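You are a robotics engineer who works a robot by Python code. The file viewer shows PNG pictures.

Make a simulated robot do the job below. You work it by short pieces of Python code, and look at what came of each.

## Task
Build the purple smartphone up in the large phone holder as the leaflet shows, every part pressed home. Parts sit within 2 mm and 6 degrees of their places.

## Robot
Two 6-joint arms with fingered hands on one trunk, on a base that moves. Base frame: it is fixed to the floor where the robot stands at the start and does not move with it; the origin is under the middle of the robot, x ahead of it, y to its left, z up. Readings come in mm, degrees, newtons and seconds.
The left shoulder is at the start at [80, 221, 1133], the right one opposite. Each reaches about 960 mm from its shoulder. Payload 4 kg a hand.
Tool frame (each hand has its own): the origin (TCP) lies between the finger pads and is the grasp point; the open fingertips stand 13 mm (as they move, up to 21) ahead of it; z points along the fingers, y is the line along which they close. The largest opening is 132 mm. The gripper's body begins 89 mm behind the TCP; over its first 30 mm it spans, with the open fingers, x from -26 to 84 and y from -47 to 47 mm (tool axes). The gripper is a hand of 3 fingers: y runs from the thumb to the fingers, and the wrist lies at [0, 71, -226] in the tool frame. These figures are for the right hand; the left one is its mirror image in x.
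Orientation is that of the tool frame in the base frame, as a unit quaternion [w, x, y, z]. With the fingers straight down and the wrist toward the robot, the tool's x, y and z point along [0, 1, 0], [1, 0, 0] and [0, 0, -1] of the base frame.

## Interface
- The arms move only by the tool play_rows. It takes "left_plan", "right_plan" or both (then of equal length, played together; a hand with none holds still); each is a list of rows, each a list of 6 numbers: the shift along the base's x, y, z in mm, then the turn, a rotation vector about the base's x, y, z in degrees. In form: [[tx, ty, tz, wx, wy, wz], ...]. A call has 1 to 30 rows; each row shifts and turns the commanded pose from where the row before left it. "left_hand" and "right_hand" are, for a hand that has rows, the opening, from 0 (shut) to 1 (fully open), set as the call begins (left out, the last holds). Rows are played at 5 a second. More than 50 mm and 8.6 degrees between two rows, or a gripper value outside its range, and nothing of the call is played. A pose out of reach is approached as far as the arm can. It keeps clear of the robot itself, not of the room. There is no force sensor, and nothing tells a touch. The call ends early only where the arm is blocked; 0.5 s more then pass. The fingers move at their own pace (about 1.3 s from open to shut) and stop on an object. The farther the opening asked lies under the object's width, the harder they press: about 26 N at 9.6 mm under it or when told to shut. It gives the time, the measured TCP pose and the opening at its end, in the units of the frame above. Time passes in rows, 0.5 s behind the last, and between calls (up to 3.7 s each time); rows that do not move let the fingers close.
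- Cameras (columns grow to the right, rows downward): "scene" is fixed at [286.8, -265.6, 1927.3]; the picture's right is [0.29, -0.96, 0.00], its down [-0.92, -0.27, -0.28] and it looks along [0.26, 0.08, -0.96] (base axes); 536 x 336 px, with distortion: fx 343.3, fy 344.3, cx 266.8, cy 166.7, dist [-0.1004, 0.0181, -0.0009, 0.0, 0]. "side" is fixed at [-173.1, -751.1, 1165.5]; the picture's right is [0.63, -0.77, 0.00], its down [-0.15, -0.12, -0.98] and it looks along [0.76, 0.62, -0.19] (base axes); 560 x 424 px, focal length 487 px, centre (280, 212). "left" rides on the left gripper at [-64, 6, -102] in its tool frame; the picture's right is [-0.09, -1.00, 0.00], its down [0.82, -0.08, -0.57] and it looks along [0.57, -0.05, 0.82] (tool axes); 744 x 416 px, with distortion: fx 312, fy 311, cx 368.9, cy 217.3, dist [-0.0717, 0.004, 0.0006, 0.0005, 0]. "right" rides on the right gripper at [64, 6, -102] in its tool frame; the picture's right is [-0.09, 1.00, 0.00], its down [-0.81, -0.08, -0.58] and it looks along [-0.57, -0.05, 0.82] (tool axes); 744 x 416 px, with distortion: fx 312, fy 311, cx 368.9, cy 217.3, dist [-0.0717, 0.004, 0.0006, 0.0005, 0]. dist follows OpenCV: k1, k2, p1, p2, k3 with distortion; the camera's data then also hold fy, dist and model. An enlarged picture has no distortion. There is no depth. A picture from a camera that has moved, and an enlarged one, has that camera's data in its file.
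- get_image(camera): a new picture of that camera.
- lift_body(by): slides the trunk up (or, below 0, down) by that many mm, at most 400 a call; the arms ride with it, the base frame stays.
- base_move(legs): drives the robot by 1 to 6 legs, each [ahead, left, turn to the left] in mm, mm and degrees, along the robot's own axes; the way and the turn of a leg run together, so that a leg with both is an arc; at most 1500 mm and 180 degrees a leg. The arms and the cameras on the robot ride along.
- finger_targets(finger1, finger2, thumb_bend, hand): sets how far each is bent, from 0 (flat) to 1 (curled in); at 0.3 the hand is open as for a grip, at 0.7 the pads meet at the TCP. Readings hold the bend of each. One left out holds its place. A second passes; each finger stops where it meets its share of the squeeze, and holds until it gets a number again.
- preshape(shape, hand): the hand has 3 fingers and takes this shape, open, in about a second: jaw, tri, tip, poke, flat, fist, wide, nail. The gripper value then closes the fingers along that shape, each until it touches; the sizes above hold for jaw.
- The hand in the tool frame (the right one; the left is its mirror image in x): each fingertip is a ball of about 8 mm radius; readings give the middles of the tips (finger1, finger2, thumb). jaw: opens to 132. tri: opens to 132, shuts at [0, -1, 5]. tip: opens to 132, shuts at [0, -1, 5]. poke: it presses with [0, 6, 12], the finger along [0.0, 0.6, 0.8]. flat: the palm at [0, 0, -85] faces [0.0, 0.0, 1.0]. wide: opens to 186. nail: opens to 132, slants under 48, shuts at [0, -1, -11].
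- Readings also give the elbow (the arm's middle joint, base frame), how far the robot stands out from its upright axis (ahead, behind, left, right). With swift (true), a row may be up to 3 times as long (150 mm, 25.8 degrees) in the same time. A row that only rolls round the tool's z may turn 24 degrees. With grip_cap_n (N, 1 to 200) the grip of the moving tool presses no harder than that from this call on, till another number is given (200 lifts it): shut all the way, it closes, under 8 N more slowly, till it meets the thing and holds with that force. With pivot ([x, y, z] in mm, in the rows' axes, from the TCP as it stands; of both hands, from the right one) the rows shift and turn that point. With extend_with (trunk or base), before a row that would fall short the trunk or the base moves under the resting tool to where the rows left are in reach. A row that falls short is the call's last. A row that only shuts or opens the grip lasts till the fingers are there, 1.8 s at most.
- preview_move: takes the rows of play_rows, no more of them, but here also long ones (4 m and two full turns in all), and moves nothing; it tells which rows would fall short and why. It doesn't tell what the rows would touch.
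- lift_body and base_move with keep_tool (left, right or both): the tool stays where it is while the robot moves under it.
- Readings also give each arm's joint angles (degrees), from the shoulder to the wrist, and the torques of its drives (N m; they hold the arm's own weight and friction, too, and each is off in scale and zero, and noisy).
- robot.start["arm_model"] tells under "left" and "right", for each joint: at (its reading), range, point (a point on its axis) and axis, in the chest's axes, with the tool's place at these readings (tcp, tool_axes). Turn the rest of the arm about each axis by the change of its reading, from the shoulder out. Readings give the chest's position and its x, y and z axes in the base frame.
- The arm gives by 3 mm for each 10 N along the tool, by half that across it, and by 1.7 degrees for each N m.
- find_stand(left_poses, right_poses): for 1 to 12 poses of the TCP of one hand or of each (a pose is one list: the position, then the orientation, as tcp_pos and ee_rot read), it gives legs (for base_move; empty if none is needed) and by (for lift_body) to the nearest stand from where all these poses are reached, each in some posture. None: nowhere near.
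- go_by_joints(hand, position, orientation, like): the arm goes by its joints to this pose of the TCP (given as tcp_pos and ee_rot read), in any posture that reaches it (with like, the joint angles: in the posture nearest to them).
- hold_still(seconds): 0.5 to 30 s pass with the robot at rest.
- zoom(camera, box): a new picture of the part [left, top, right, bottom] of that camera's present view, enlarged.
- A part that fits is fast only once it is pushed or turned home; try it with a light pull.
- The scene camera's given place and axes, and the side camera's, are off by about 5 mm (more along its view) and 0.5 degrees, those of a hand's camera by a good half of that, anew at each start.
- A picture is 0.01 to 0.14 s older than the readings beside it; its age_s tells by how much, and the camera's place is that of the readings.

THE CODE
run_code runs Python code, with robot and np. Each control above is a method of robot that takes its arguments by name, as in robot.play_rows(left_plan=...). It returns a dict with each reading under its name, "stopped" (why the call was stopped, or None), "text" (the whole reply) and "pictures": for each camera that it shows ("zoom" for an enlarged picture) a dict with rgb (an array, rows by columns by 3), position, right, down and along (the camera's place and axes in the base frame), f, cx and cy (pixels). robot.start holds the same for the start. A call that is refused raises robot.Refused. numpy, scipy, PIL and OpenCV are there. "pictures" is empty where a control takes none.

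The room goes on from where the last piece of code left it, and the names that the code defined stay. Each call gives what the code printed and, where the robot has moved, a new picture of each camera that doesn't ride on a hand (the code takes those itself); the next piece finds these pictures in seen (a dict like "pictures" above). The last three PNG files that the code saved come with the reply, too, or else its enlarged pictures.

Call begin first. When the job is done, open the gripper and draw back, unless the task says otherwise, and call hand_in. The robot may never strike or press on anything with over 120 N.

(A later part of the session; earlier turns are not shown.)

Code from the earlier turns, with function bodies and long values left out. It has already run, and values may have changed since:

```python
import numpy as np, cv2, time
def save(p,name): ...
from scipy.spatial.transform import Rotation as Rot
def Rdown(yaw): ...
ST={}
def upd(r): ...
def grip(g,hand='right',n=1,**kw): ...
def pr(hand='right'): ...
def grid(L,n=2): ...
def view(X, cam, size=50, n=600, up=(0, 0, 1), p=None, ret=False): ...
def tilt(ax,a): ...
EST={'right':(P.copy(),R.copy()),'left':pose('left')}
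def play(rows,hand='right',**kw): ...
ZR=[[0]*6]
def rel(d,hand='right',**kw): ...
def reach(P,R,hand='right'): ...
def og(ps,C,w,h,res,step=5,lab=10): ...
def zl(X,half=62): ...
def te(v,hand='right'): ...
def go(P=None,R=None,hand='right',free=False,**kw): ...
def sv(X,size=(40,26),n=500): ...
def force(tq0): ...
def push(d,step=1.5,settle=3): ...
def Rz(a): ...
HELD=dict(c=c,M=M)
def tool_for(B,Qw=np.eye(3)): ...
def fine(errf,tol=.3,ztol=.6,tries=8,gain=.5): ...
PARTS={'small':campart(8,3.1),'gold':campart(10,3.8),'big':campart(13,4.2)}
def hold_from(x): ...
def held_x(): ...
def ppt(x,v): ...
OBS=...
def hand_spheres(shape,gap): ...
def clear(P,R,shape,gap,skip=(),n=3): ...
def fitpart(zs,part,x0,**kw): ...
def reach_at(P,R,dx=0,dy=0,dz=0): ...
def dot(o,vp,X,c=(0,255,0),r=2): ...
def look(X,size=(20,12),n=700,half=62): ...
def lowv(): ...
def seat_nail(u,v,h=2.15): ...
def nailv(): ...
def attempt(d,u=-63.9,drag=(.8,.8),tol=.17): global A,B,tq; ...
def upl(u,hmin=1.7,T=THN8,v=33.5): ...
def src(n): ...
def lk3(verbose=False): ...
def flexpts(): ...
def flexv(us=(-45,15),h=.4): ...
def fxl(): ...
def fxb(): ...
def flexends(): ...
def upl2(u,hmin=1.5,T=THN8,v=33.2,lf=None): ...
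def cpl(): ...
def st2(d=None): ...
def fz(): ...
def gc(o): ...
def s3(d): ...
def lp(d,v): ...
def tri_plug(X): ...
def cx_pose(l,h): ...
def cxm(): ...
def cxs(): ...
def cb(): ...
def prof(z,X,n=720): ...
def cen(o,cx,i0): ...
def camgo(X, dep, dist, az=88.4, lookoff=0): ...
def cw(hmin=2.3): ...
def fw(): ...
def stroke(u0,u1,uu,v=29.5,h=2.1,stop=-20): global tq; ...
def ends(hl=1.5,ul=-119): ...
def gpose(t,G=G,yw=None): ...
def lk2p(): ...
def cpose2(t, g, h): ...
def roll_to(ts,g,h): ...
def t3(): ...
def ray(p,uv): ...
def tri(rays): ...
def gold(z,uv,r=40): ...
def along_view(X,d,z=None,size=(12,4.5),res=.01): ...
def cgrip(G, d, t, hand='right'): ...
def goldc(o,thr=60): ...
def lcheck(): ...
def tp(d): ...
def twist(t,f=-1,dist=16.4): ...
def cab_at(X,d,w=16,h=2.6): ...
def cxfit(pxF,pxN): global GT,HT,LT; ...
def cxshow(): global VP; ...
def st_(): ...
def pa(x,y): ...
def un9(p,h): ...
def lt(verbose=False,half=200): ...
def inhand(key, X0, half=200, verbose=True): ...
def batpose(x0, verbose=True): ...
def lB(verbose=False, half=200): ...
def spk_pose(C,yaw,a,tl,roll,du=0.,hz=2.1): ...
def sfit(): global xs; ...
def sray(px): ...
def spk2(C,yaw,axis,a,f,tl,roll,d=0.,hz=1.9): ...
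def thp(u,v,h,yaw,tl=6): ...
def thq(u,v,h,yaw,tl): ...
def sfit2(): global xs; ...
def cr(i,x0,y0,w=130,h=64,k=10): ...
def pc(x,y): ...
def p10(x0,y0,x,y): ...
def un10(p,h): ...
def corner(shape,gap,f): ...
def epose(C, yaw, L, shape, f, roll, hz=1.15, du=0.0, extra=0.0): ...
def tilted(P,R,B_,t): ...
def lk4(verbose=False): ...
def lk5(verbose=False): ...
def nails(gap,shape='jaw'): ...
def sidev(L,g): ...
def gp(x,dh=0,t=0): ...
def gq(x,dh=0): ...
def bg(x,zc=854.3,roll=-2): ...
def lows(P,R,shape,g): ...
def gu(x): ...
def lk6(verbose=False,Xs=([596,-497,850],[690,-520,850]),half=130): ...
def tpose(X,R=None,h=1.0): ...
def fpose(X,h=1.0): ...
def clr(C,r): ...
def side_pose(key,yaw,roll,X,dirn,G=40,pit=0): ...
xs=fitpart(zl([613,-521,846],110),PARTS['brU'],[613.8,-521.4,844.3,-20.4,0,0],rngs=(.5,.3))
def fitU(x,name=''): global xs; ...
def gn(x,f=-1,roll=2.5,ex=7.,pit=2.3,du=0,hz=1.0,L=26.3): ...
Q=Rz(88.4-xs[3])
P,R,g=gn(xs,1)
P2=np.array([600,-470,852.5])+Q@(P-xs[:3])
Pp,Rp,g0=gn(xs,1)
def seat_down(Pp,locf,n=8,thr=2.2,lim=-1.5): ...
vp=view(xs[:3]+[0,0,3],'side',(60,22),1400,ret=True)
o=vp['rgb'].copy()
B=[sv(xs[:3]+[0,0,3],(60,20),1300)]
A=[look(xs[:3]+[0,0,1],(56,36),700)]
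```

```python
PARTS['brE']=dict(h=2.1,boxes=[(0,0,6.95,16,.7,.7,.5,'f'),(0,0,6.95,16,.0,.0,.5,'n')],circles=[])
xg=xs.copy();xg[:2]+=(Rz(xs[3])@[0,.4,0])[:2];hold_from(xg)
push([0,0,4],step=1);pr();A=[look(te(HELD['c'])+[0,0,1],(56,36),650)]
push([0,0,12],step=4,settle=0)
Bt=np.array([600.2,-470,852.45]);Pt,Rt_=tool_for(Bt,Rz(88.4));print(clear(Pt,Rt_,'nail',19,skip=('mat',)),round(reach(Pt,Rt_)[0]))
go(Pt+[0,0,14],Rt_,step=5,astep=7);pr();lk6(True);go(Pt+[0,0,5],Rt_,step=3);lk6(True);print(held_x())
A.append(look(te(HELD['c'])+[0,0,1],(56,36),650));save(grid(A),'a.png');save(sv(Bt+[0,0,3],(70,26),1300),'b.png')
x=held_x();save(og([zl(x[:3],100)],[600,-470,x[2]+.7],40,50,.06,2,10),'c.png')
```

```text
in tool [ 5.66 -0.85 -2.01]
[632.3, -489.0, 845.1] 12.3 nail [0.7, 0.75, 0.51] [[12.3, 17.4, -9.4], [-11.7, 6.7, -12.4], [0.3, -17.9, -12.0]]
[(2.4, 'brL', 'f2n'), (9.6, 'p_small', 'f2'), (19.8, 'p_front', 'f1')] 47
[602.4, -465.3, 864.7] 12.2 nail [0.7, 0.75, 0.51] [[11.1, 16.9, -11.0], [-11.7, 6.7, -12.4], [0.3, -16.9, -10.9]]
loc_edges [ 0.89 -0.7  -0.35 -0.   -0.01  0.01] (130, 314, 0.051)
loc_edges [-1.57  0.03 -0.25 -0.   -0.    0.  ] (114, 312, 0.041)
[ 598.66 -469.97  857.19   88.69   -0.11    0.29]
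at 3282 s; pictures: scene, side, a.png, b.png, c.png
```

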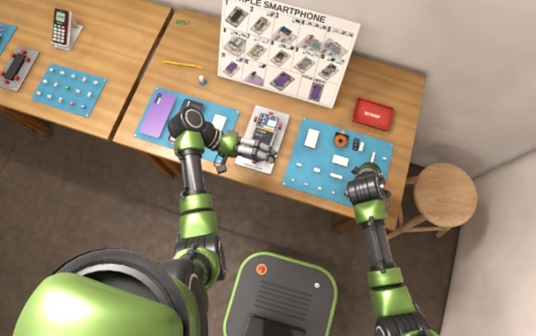

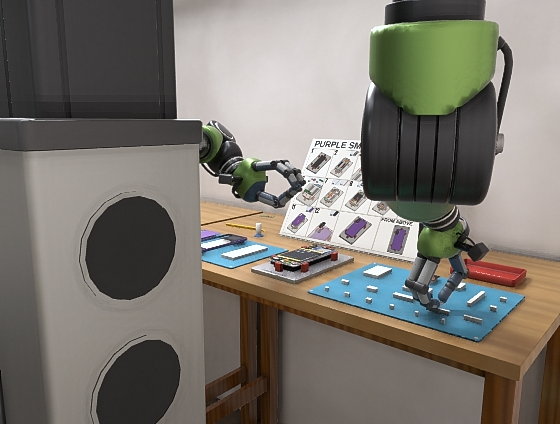

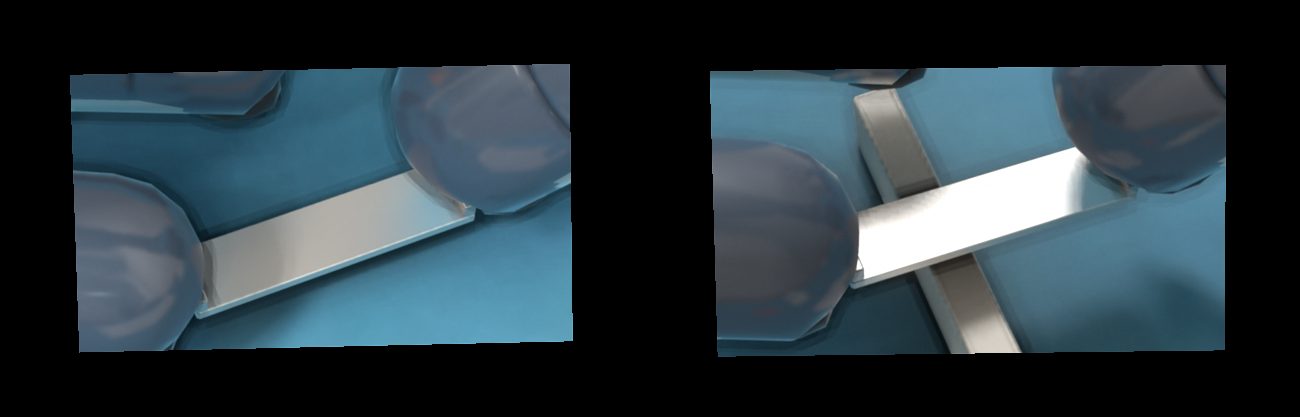

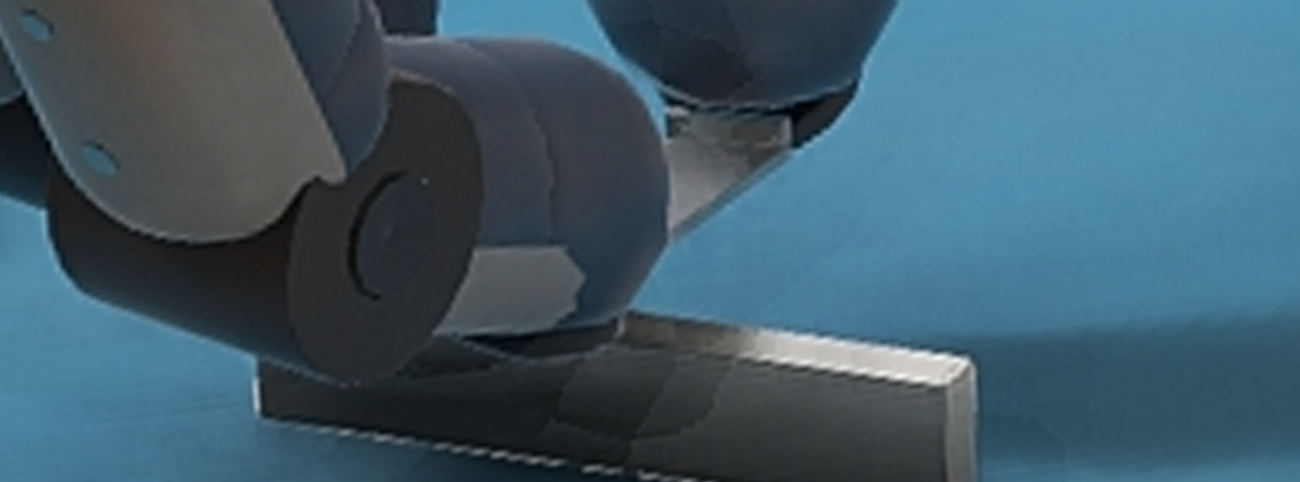

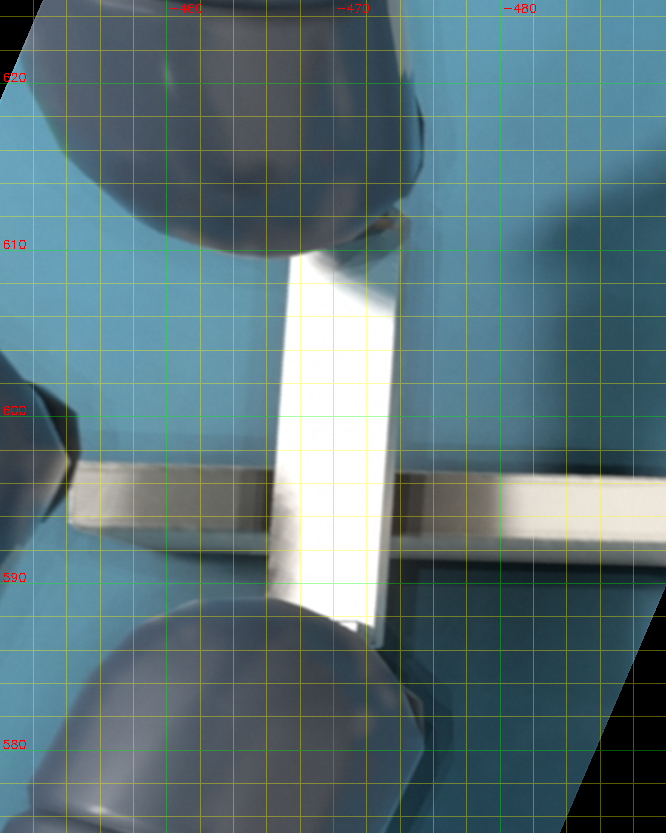

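```python
x=held_x();x[0]+=.65;x[1]-=.2;x[3]=86.5;hold_from(x)
Bt=np.array([600.1,-470,852.45]);Pt,Rt_=tool_for(Bt,Rz(88.4));go(Pt+[0,0,2],Rt_,step=2,astep=1.5)
fine(lambda:(lk6() and Bt-te(HELD['c'])),tol=.35,ztol=.3,gain=.65,tries=6)
A=[look(te(HELD['c'])+[0,0,1],(56,36),650)]
grip(27/132,n=3);pr();push([0,0,8],step=2,settle=0);rel([0,0,14],step=6);lk6()
A.append(look(Bt,(56,36),650));save(grid(A),'a.png');save(sv(Bt+[0,0,0],(70,30),1300),'b.png')
```

```text
in tool [ 5.65 -1.53 -2.  ]
  e [ 0.1  -0.26 -1.83];  e [-0.68 -0.32 -1.08];  e [ 0.2   0.7  -0.36];  e [-0.6   0.31 -0.07];  e [ 0.47  0.36 -0.62];  e [-0.21 -0.14 -0.04]; ok
[601.0, -463.5, 849.6] 26.2 nail [0.67, 0.67, 0.48] [[12.5, 21.8, -10.0], [-11.6, 21.3, -11.0], [-0.4, -23.8, -10.5]]
at 3291 s; pictures: scene, side, a.png, b.png
```

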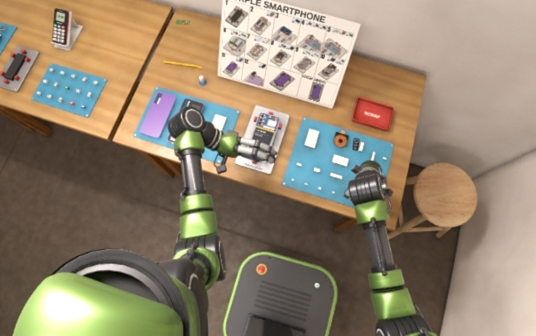

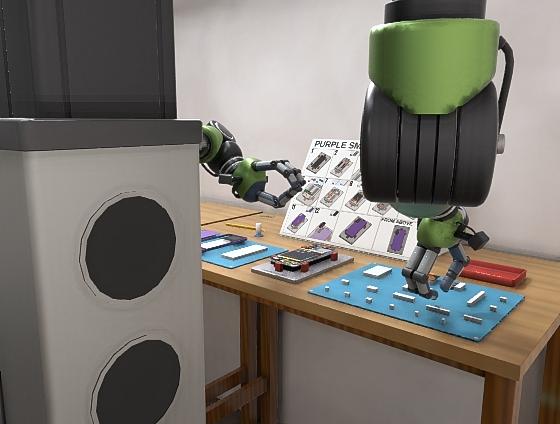

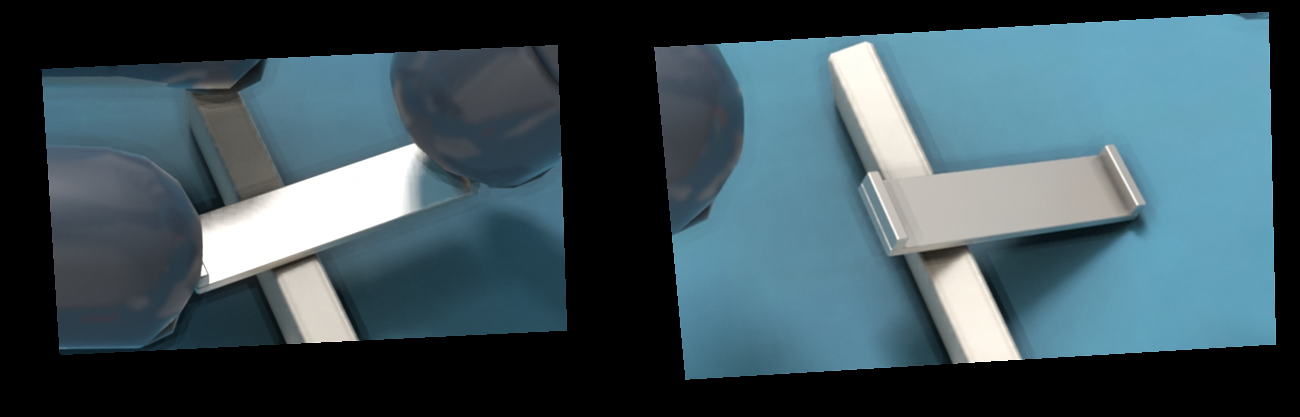

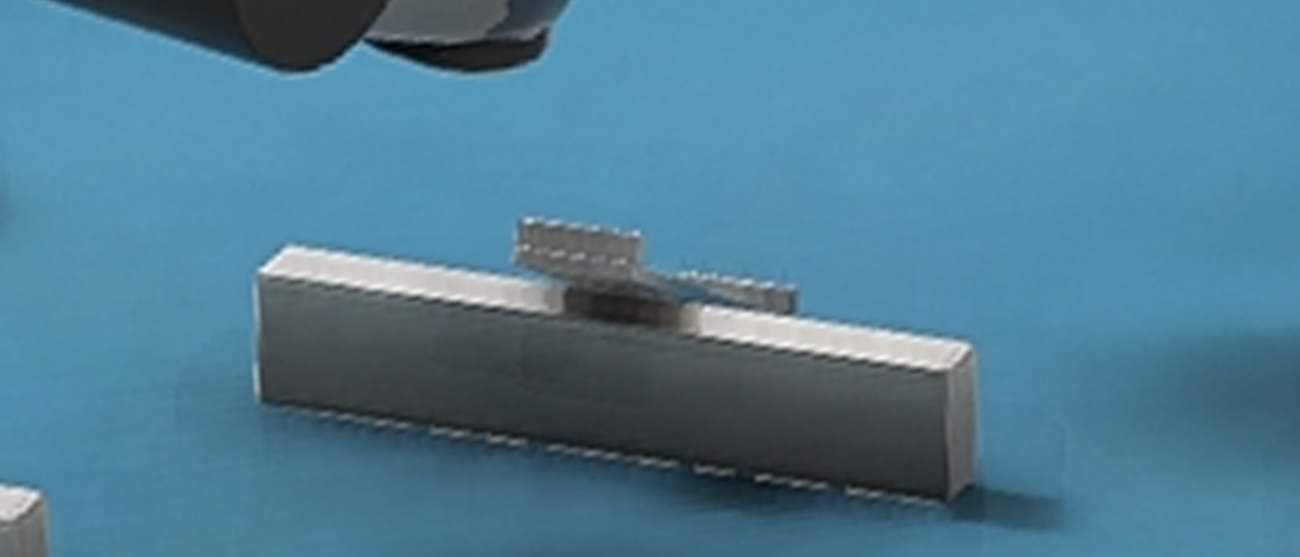

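```python
PARTS['brL2']=dict(h=2.1,boxes=[(0,12.55,6.95,1.2,2.1,2.1,.3,'fl'),(0,-12.55,6.95,1.2,2.1,2.1,.3,'flr'),(0,0,6.95,22,.7,.7,.5,'f')],circles=[])
def lean_x(th,y=-470,yaw=88.4):
    t=np.radians(th);xf=598.2+7.95/np.tan(t);return np.array([xf-13.15*np.cos(t),y,844.3+13.15*np.sin(t),yaw,0,th])
def fit_lean(ths,y=-470):
    import io,contextlib
    zz=zl([602,y,850],110);out=[]
    for th in ths:
        with contextlib.redirect_stdout(io.StringIO()) as f: x=fitpart(zz,PARTS['brL2'],lean_x(th,y),rngs=(1.5,.8,.4),name='',size=56)
        out.append((th,x[[0,1,3]].round(1).tolist(),round(float(x[0]-lean_x(th)[0]),2),f.getvalue().split(']')[1].strip()))
    return out
for o in fit_lean((22,24,26,28)): print(o)
zz=zl([602,-470,850],110);save(grid([og([zz],[602,-470,h],30,44,.07,2,10) for h in (844.5,855.5)]),'a.png')
G=25;Rt=Rdown(178.4)@tilt('x',-14);a=np.array([619.5,-470,0]);print([clear(tpose(a-[s,0,0],h=.1),Rt,'nail',G,skip=('mat',),n=2) for s in (0,6)],lows(tpose(a,h=.1),Rt,'nail',G),reach(tpose(a),Rt)[0])
```

```text
(22, [603.8, -469.3, 85.5], -1.87, '(50, 83, 0.021)')
(24, [603.1, -469.3, 86.9], -0.98, '(64, 83, 0.026)')
(26, [603.2, -469.5, 88.2], 0.48, '(66, 83, 0.015)')
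(28, [602.4, -469.5, 89.5], 0.89, '(64, 83, 0.032)')
[[(7.2, 'brL', 'f2'), (14.5, 'p_small', 'f2')], [(11.3, 'brL', 'th'), (11.5, 'p_small', 'f2')]] {np.str_('f1'): 855.3, np.str_('f1n'): 853.7, np.str_('f2'): 855.3, np.str_('f2n'): 853.7, np.str_('th'): 845.1, np.str_('thn'): 843.4} 14.898491294450338
at 3291 s; pictures: a.png
```

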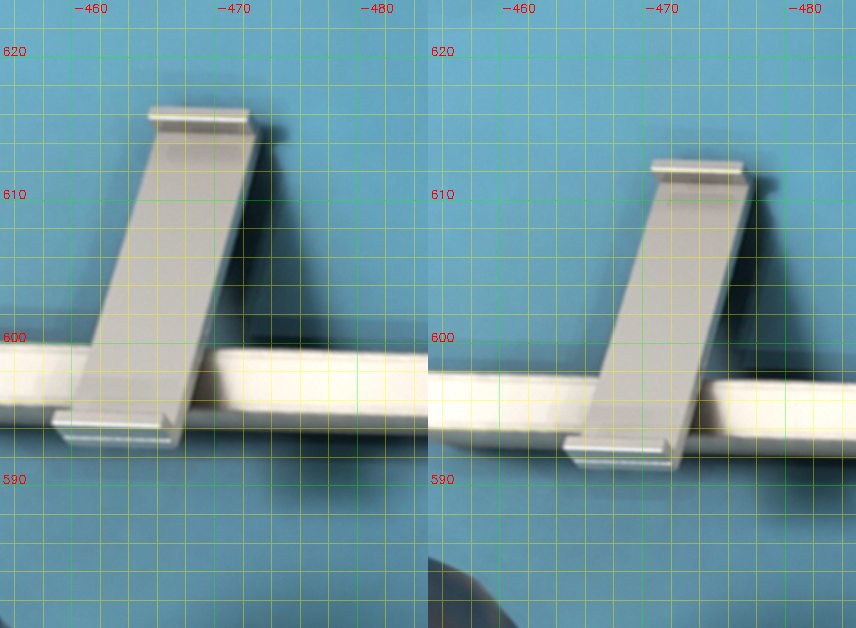

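```python
G=46;grip(G/132,n=1,grip_cap_n=20);S,nm=hand_spheres('nail',G);T=S[np.array(nm)=='thn'];TT=T[T[:,1]>T[:,1].max()-.1].mean(0)[:3]
Rt=Rdown(176)@tilt('x',-10);a=np.array([619.5,-469.7,0]);print(clear(tpose(a,h=.3),Rt,'nail',G,skip=('mat',),n=2),lows(tpose(a,h=.3),Rt,'nail',G))
go(tpose(a,h=24),Rt,step=6,astep=6);lk6(True);go(tpose(a+[1.5,0,0],h=6),Rt,step=4);fine(lambda:(lk6() and tpose(a,h=2.5)-EST['right'][0]),tol=.4,ztol=.6,gain=.7,tries=4)
seat_down(tpose(a,h=.05),lk6,lim=-.5);push([0,0,.4],step=.4);A=[]
for k in range(3):
    push([-1.9,0,0],step=.7);lk6();print(te(TT).round(2));A.append(look([603,-470,850],(44,30),450))
    if te(TT)[0]<613.9: break
save(np.hstack(A),'a.png');save(sv([600,-470,853],(70,30),1200),'b.png')
```

```text
[(4.7, 'p_small', 'f2'), (9.4, 'p_front', 'f1n')] {np.str_('f1'): 856.6, np.str_('f1n'): 855.2, np.str_('f2'): 856.6, np.str_('f2n'): 855.2, np.str_('th'): 845.6, np.str_('thn'): 843.6}
loc_edges [ 0.77 -0.33 -0.67  0.   -0.    0.02] (112, 322, 0.059)
  e [-0.88 -0.54 -3.34];  e [-0.6  -0.01 -0.95];  e [-0.06 -0.37 -0.33]; ok
[(1.77, 0.6), (1.81, 1.1), (0.89, -0.1), (-0.04, 1.2), (-0.06, 1.6), (-0.55, 4.2)] [ 0.54 -0.1  -0.55]
[ 617.07 -469.59  843.87]
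[ 615.5  -469.82  844.35]
[ 614.01 -469.92  843.53]
at 3308 s; pictures: scene, side, a.png, b.png
```

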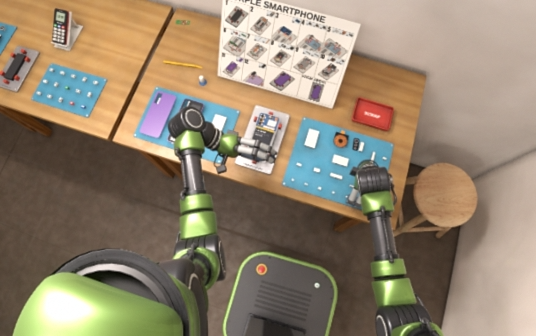

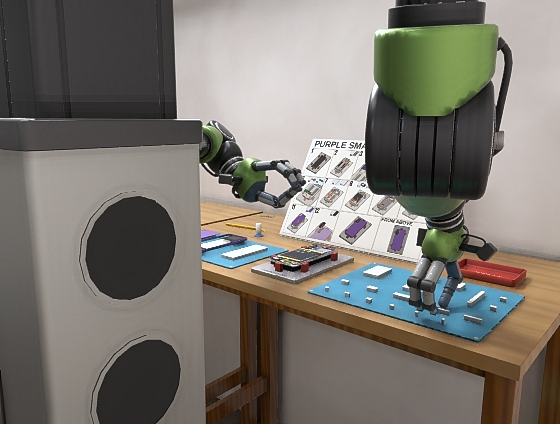

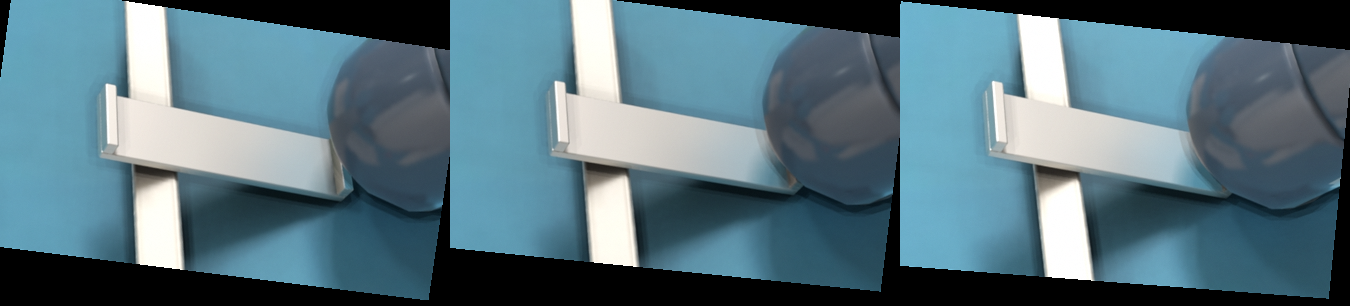

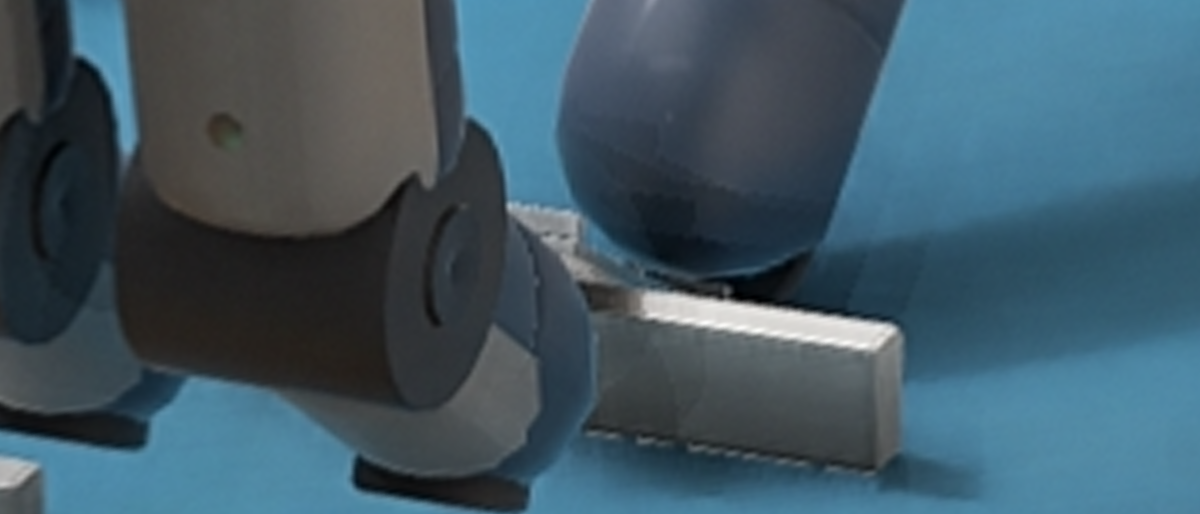

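```python
push([-1.6,0,.3],step=.6);lk6();print(te(TT).round(2));push([3,0,.5],step=1,settle=0);push([3,0,20],step=4);lk6()
for o in fit_lean((26,28,30,32,34),-469.7): print(o)
save(look([601,-470,851],(50,34),900),'a.png');save(sv([600,-470,853],(70,30),1200),'b.png')
```

```text
[ 612.23 -470.09  844.22]
(26, [601.1, -469.2, 84.8], -1.58, '(44, 83, 0.049)')
(28, [600.5, -469.2, 86.3], -1.04, '(62, 83, 0.037)')
(30, [600.6, -469.4, 87.8], 0.02, '(83, 83, 0.017)')
(32, [600.3, -469.5, 89.1], 0.56, '(50, 83, 0.022)')
(34, [600.1, -469.6, 90.7], 1.03, '(63, 83, 0.027)')
at 3314 s; pictures: scene, side, a.png, b.png
```

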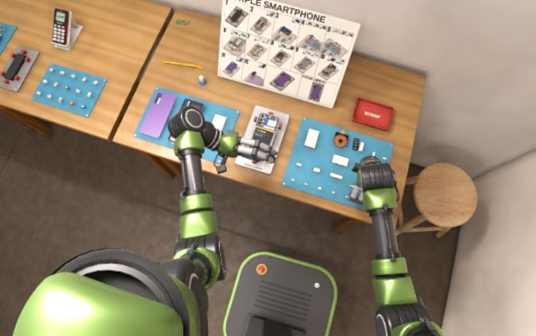

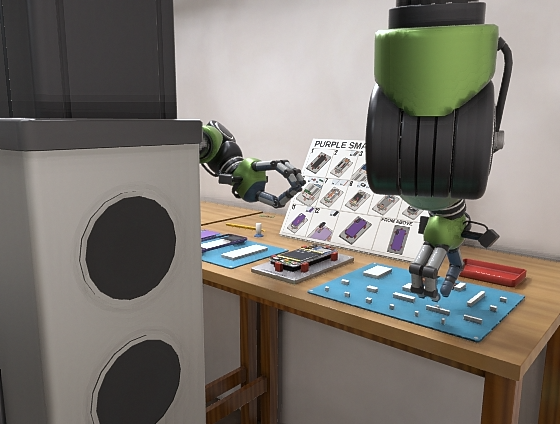

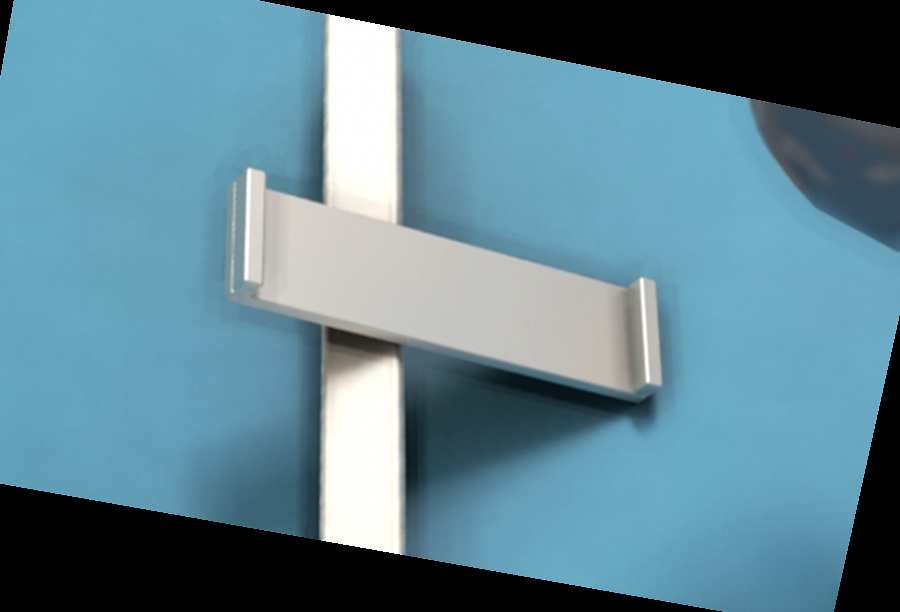

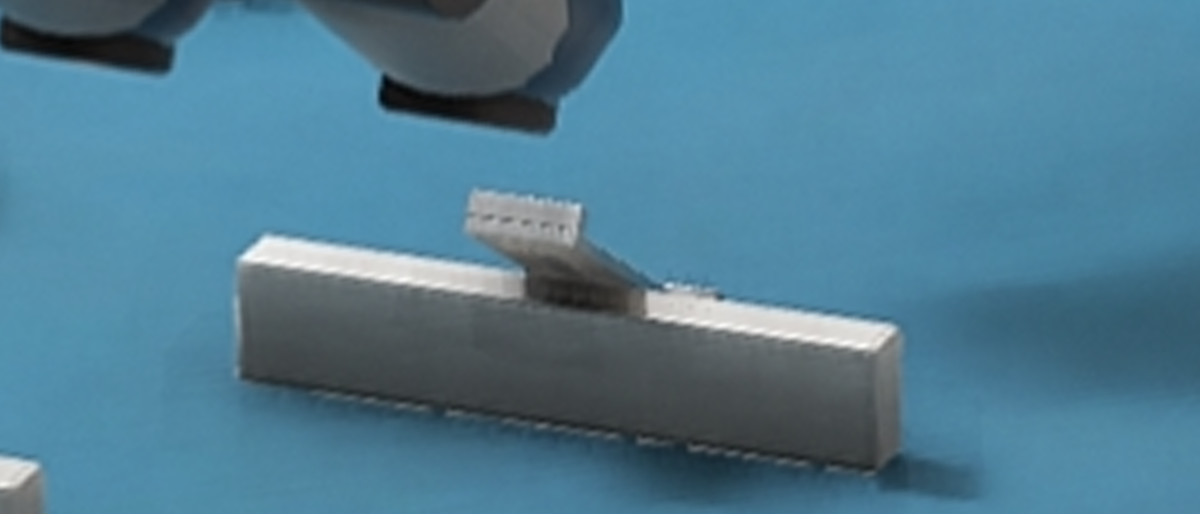

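```python
rel([0,0,14],step=7);upd(robot.preshape(shape='jaw',hand='right'));G=66;grip(G/132,n=1,grip_cap_n=20);pr()
Rb=Rdown(177)@tilt('x',2.5)@tilt('y',-2);FB=np.array([12,G/2+8,5.]);print(ST['right_fingertips'])
def bpose(x,h,y=-469.2): return np.array([x,y,844.3+h])-Rb@FB
path=[(579,9.7),(582.6,9.7),(583.9,11.3),(585.5,13),(587.2,14.6),(589.1,16.1),(591.3,17.3),(594,18.2),(598,18.6),(604,18.6),(608,18.6)]
print([clear(bpose(*p),Rb,'jaw',G,skip=('mat',),n=1)[0] for p in path],lows(bpose(*path[0]),Rb,'jaw',G),reach(bpose(*path[0]),Rb)[0],reach(bpose(*path[-1]),Rb)[0])
go(bpose(577,30),Rb,step=8,astep=6);lk6(True);go(bpose(577.5,14),Rb,step=4);fine(lambda:(lk6() and bpose(579,10.0)-EST['right'][0]),tol=.45,ztol=.4,gain=.7,tries=5)
z=zl([590,-470,854],100);vp=view([592,-470,854],'right',(56,40),1000,ret=True) if False else None
save(look([592,-470,853],(56,36),900),'a.png');print(te(FB))
```

```text
[588.5, -468.0, 883.2] 65.9 jaw [0.5, 0.5, 0.5] [[11.9, 40.9, 5.6], [-11.6, 40.6, 5.2], [0.2, -42.1, 4.4]]
[[11.9, 40.9, 5.6], [-11.6, 40.6, 5.2], [0.2, -42.1, 4.4]]
[(7.5, 'brL', 'f1'), (3.9, 'brL', 'f1'), (3.0, 'brL', 'f1'), (2.2, 'brL', 'f1'), (1.8, 'brL', 'f1'), (1.7, 'brL', 'f1'), (1.8, 'brL', 'f1'), (1.1, 'brL', 'f1n'), (0.5, 'brL', 'f1n'), (2.4, 'brL', 'f1n'), (4.7, 'brL', 'f1n')] {np.str_('f1'): 846.0, np.str_('f1n'): 843.8, np.str_('f2'): 846.8, np.str_('f2n'): 844.7, np.str_('th'): 850.1, np.str_('thn'): 848.0} 25.84992221099489 23.48061791149655
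loc_edges [ 0.08 -0.07 -0.88  0.   -0.    0.01] (83, 322, 0.044)
  e [ 1.35  0.08 -4.46];  e [ 0.51 -0.22 -1.46];  e [-0.76  0.19  0.15];  e [-0.5  -0.   -0.22];  e [0.5  0.05 0.34];
[ 578.52 -469.15  853.73]
at 3324 s; pictures: scene, side, a.png
```

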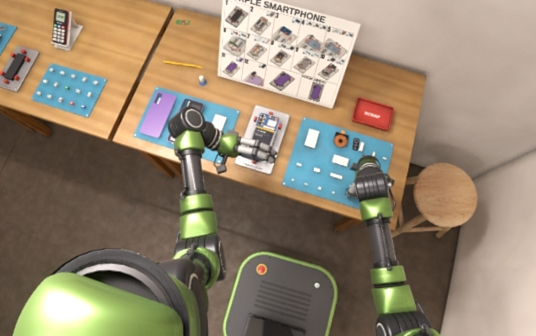

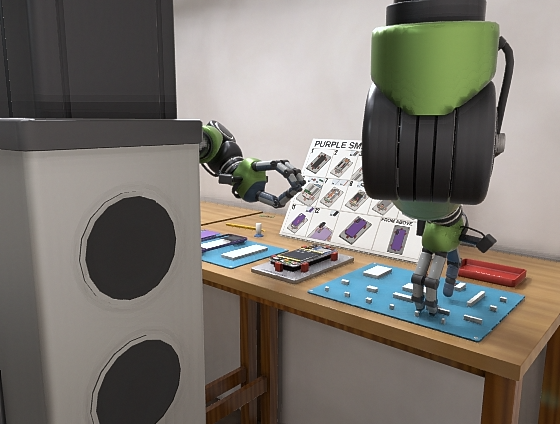

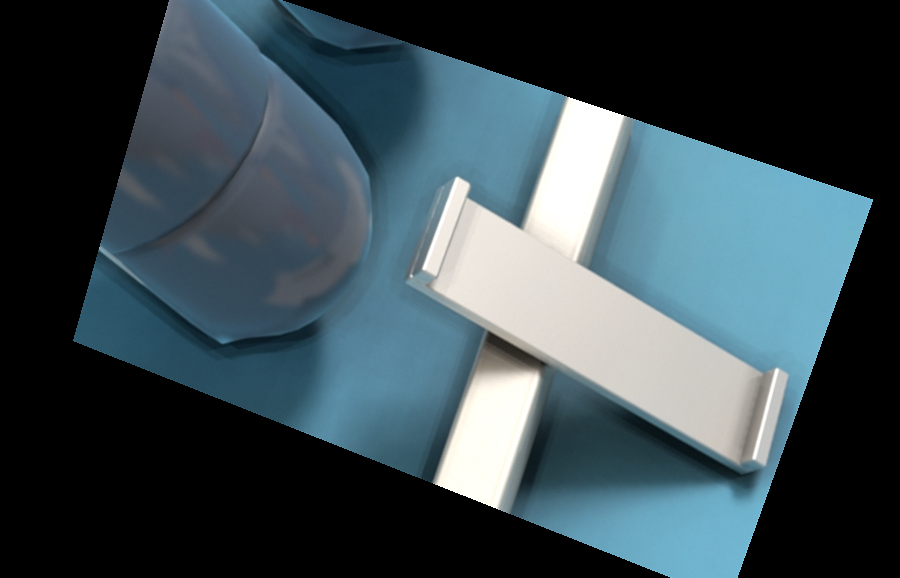

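```python
def follow(pts,step=.9):
    cur=te(FB);rows=[]
    for x_,h in pts:
        t=np.array([x_,-469.2,844.3+h]);n=max(1,int(np.ceil(np.linalg.norm(t-cur)/step)));rows+=[list((t-cur)/n)+[0,0,0]]*n;cur=t
    play(rows+ZR*2);lk6();print((te(FB)-[0,0,844.3]).round(1))
A=[]
follow([(582.6,10.0),(583.9,11.3),(585.5,13)]);A.append(look([595,-470,857],(56,36),650))
follow([(587.3,14.6),(589.2,16.1),(591.3,17.5)]);A.append(look([595,-470,857],(56,36),650))
save(grid(A),'a.png');save(sv([597,-470,856],(70,36),1100),'b.png')
```

```text
[ 585.5 -468.9   13. ]
[ 590.9 -469.3   16.6]
at 3329 s; pictures: scene, side, a.png, b.png
```

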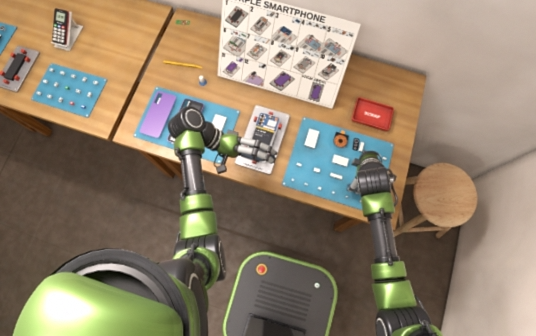

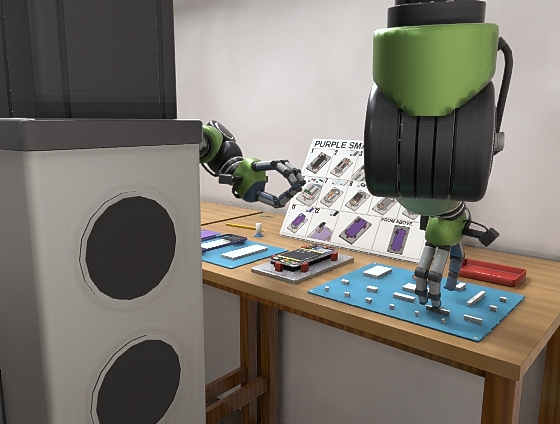

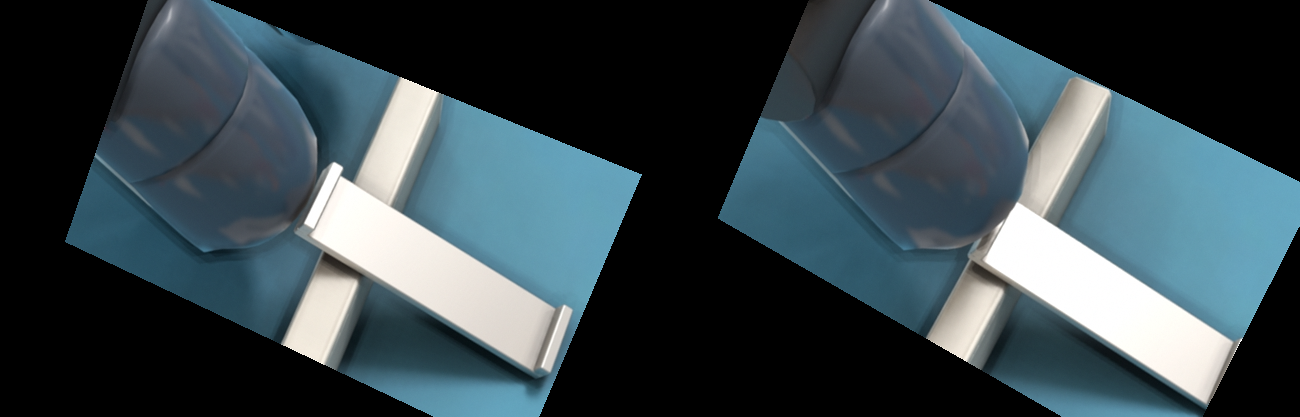

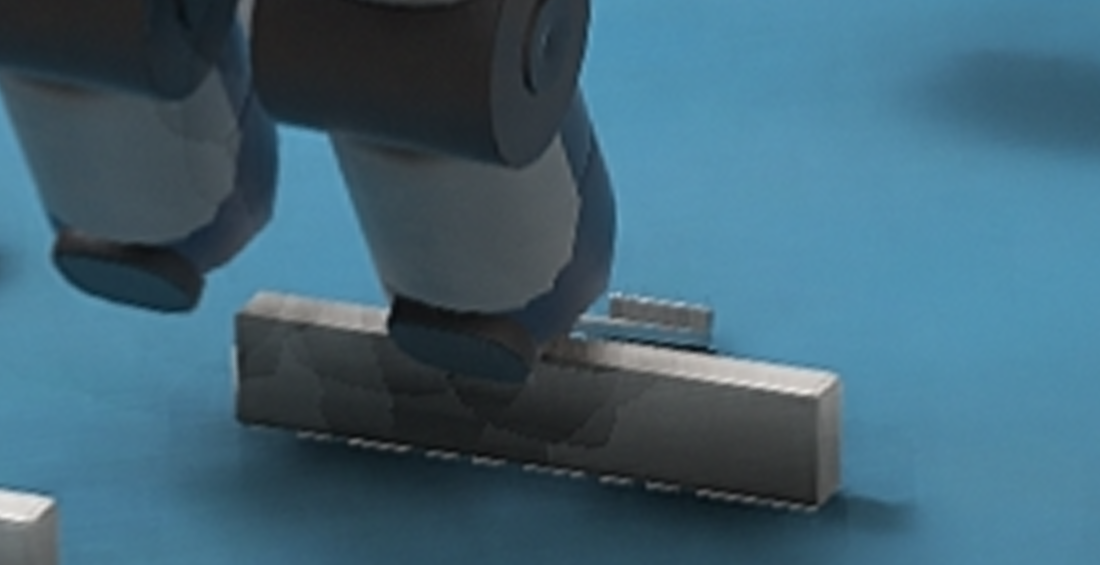

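```python
push([-3,0,1],step=1,settle=0);push([-2,0,18],step=4);upd(robot.preshape(shape='nail',hand='right'));G=46;grip(G/132,n=1,grip_cap_n=20)
Rt=Rdown(176)@tilt('x',-10);go(tpose([624,-469.7,0],h=22),Rt,step=8,astep=6);lk6(True)
for o in fit_lean((18,19.5,21,23),-469.7): print(o)
save(look([606,-470,849],(50,34),900),'a.png');save(sv([600,-470,853],(70,30),1200),'b.png')
```

```text
off by [-1.2  -0.41  2.73] [ 0.27  0.06 -0.34] [-19.3, 1.8, 0.0, 87.9, -13.0, -62.4, -152.9]
loc_edges [-0.56 -0.06  1.35  0.    0.01  0.  ] (109, 322, 0.06)
(18, [608.1, -469.8, 86.2], -2.06, '(39, 83, 0.009)')
(19.5, [606.8, -469.6, 87.2], -1.45, '(64, 83, 0.035)')
(21, [606.9, -469.8, 88.0], 0.24, '(83, 83, 0.016)')
(23, [606.4, -469.9, 89.3], 1.56, '(46, 83, 0.013)')
at 3337 s; pictures: scene, side, a.png, b.png
```

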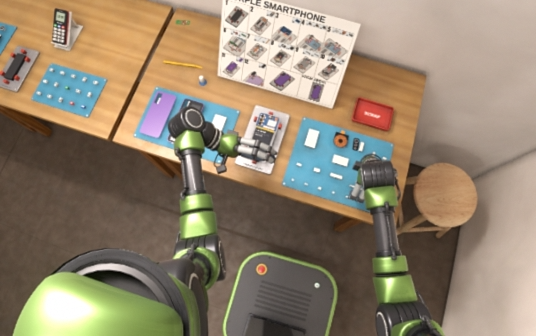

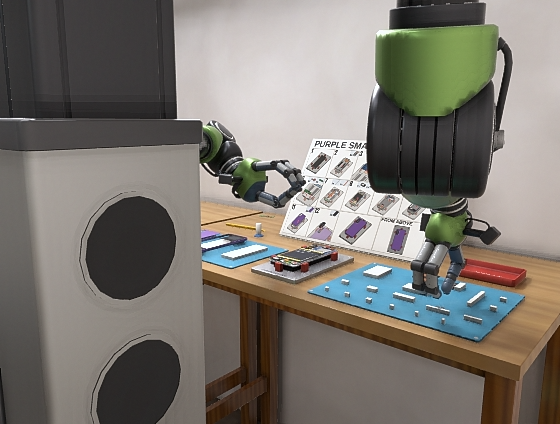

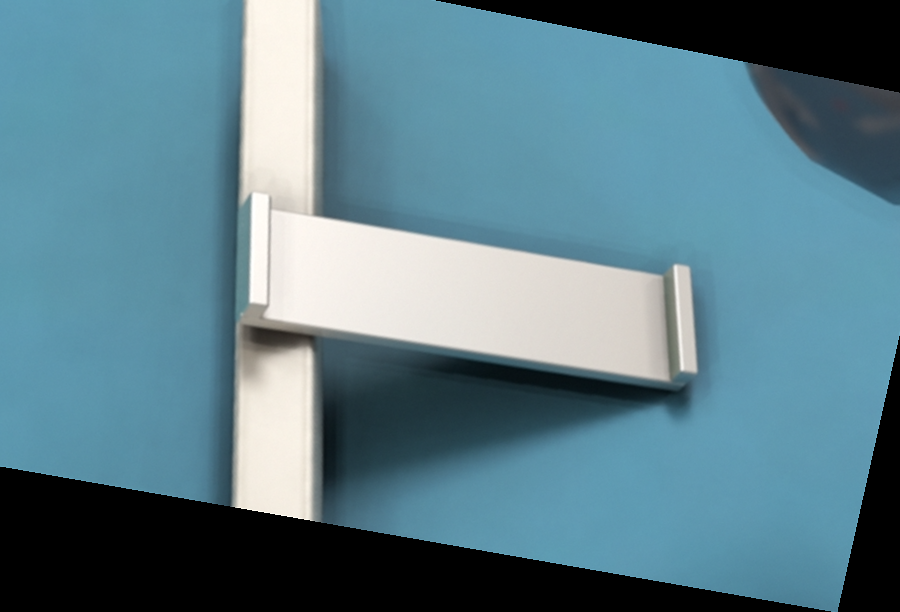

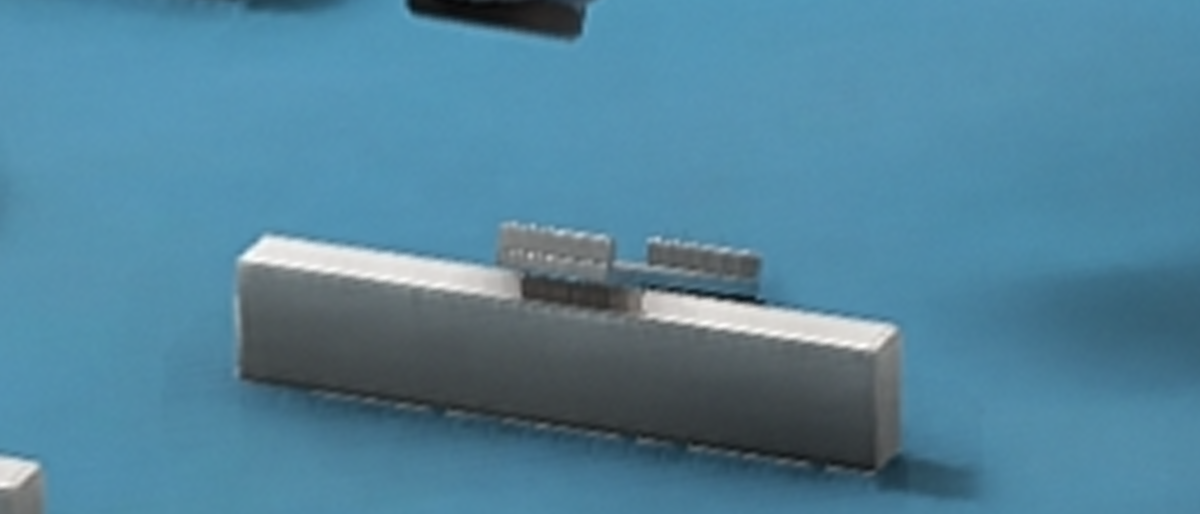

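```python
a=np.array([622.8,-470.0,0]);go(tpose(a+[1,0,0],h=6),Rt,step=4);fine(lambda:(lk6() and tpose(a,h=2.0)-EST['right'][0]),tol=.4,ztol=.6,gain=.7,tries=4)
seat_down(tpose(a,h=.05),lk6,lim=-.2);push([0,0,.3],step=.4);A=[]
for k in range(9):
    t=te(TT);dx=610.4-t[0]
    if dx>-.35: break
    push([max(dx*.8,-3.2),np.clip(-469.9-t[1],-.4,.4)*.6,np.clip(844.3-t[2],-.3,.3)*.6],step=.7);lk6();print(te(TT).round(2),end=' ')
save(look([601,-470,851],(50,34),700),'c.png')
push([3,0,.5],step=1,settle=0);push([3,0,22],step=4);lk6()
for o in fit_lean((32,33.5,35,36.5),-469.7): print(o)
save(look([601,-470,851],(50,34),900),'a.png');save(sv([600,-470,853],(70,30),1200),'b.png')
```

```text
e [-1.1  -0.51 -3.21];  e [ 0.58 -0.45 -1.38];  e [ 0.24  0.29 -1.41];  e [ 0.22  0.77 -0.3 ];
[(0.4, 1.1), (0.32, -0.4), (0.08, 0.4), (-0.05, 2.7)] [ 0.44 -0.29 -0.05]
[ 620.63 -470.4   844.72] [ 617.22 -469.83  844.61] [ 614.24 -469.91  843.68] [ 611.   -469.97  842.91] [ 610.28 -469.84  843.56] (32, [600.3, -470.1, 89.5], 0.49, '(57, 83, 0.042)')
(33.5, [600.2, -470.2, 90.6], 0.93, '(65, 83, 0.027)')
(35, [600.1, -470.3, 91.9], 1.37, '(47, 83, 0.026)')
(36.5, [599.0, -470.1, 93.3], 0.65, '(35, 83, 0.018)')
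at 3358 s; pictures: scene, side, c.png, a.png, b.png
```

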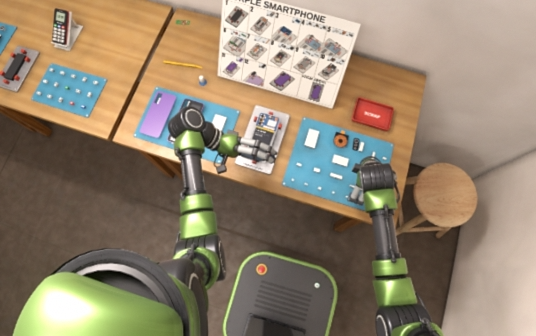

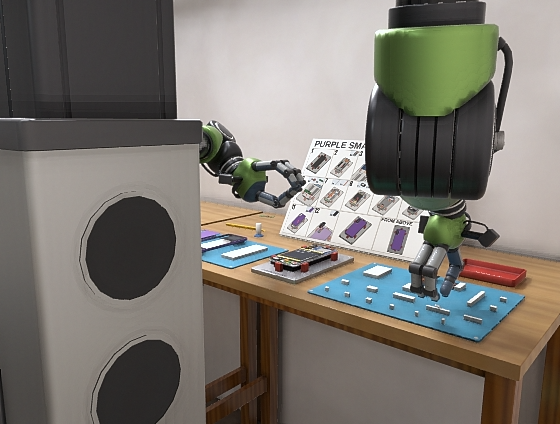

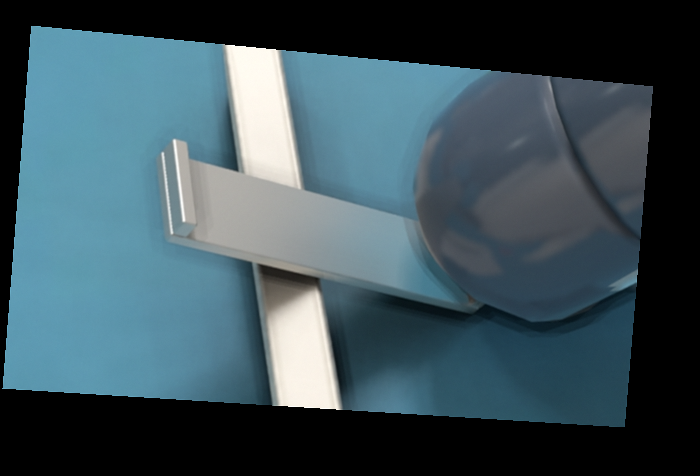

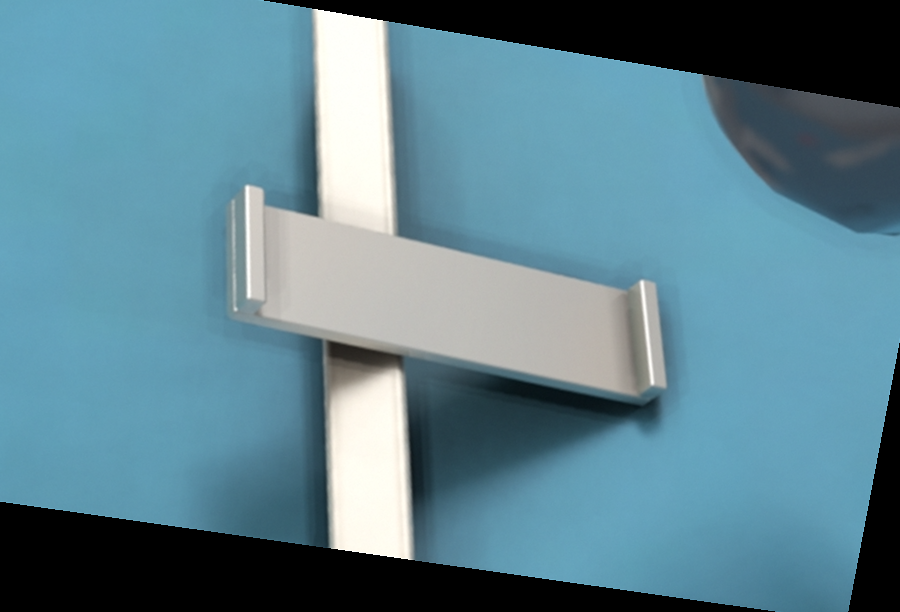

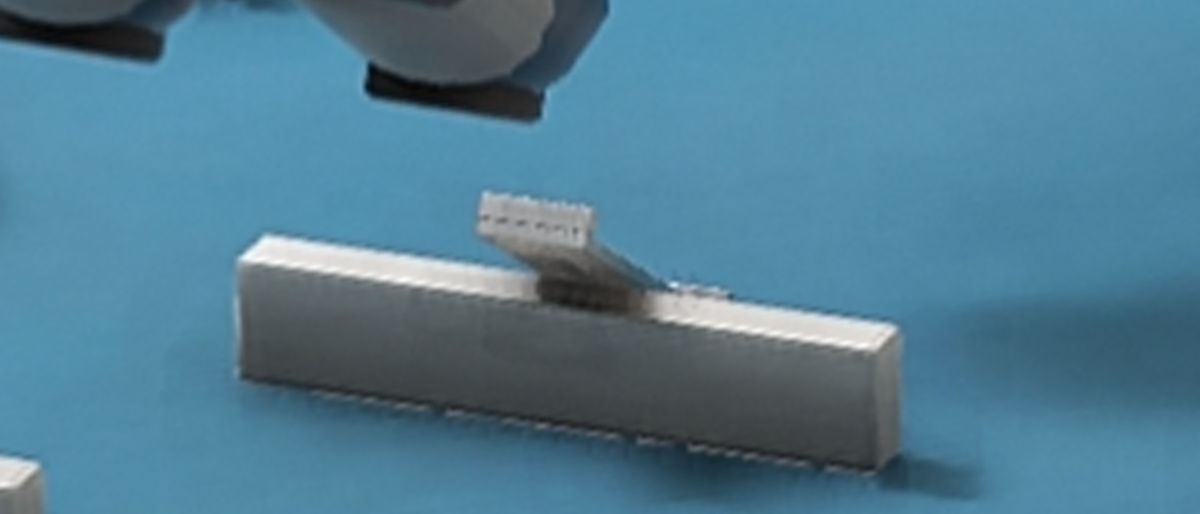

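```python
for o in fit_lean((29,30,31),-470.3): print(o)
def thumb_disc(G):
    S,nm=hand_spheres('nail',G);T=S[np.array(nm)=='thn'];t=T[T[:,1]>T[:,1].max()-.1].mean(0)[:3]+[0,-.03*max(G-20,0),-.95];u=np.array([0,np.cos(.35),np.sin(.35)]);n=np.array([0,-np.sin(.35),np.cos(.35)])
    c=t-u*3.4;ts=np.linspace(0,6.28,48);return c+np.outer(np.cos(ts),[4.4,0,0])+np.outer(np.sin(ts),u*4.4)+n*.9
def stop_pose(yaw,roll,pit,G,foot=(612.9,-470.4)):
    R=Rdown(yaw)@tilt('y',-roll)@tilt('x',-pit);D=thumb_disc(G)@R.T;z0=844.3-D[:,2].min();low=D[D[:,2]+z0<844.9];lead=low[np.argmin(low[:,0])]
    P=np.array([foot[0]-lead[0],foot[1]-lead[1],z0]);return P,R,P+R@[12,G/2+8.3,-11.0]
res=[]
for yaw in range(150,176,2):
    for roll in (0,10,14,17,20,23):
        for pit in np.arange(0,14,1.):
            P,R,C=stop_pose(yaw,roll,pit,14)
            if abs(C[1]+470)>1.3: continue
            S,nm=hand_spheres('nail',14);nm=np.array(nm);W=P+S[:,:3]@R.T;lo=(W[:,2]-S[:,3])[(nm=='f1n')|(nm=='f1')].min()-844.3
            if lo<-.2 or lo>.7: continue
            S2,_=hand_spheres('nail',24);S3,_=hand_spheres('nail',9)
            c=min(clr(P+s[:,:3]@R.T,s[:,3]) for s in (S,S2,S3));res.append((round(c[0],1),c[1],yaw,roll,pit,round(lo,1),(C-[0,0,844.3]).round(1).tolist()))
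for r in sorted(res,reverse=True)[:10]: print(r)
print(OBS['p_small'])
```

```text
(29, [600.7, -469.9, 87.3], -0.37, '(83, 83, 0.021)')
(30, [600.7, -470.1, 88.0], 0.13, '(79, 83, 0.014)')
(31, [600.8, -470.1, 88.6], 0.64, '(67, 83, 0.012)')
(np.float64(1.0), 'brL', 150, 23, np.float64(11.0), np.float64(0.1), [583.0, -470.4, 10.5])
(np.float64(0.9), 'brL', 150, 23, np.float64(12.0), np.float64(0.6), [583.1, -470.7, 10.9])
(np.float64(0.3), 'brL', 152, 20, np.float64(10.0), np.float64(0.4), [583.1, -470.7, 10.7])
(np.float64(0.3), 'brL', 150, 20, np.float64(10.0), np.float64(0.4), [583.1, -469.7, 10.7])
(np.float64(-0.1), 'brL', 152, 20, np.float64(9.0), np.float64(-0.0), [583.0, -470.5, 10.2])
(np.float64(-0.1), 'brL', 150, 20, np.float64(9.0), np.float64(-0.0), [583.0, -469.4, 10.2])
(np.float64(-0.6), 'brL', 154, 17, np.float64(9.0), np.float64(0.7), [583.2, -471.0, 10.8])
(np.float64(-0.6), 'brL', 152, 17, np.float64(9.0), np.float64(0.7), [583.2, -470.0, 10.8])
(np.float64(-0.6), 'brL', 150, 17, np.float64(9.0), np.float64(0.7), [583.3, -469.0, 10.8])
(np.float64(-0.8), 'brL', 150, 17, np.float64(8.0), np.float64(0.2), [583.1, -468.7, 10.4])
(557.3, -449.3, 4.6, 6, 0, 852.3)
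at 3358 s; pictures: 9462_zoom.png
```

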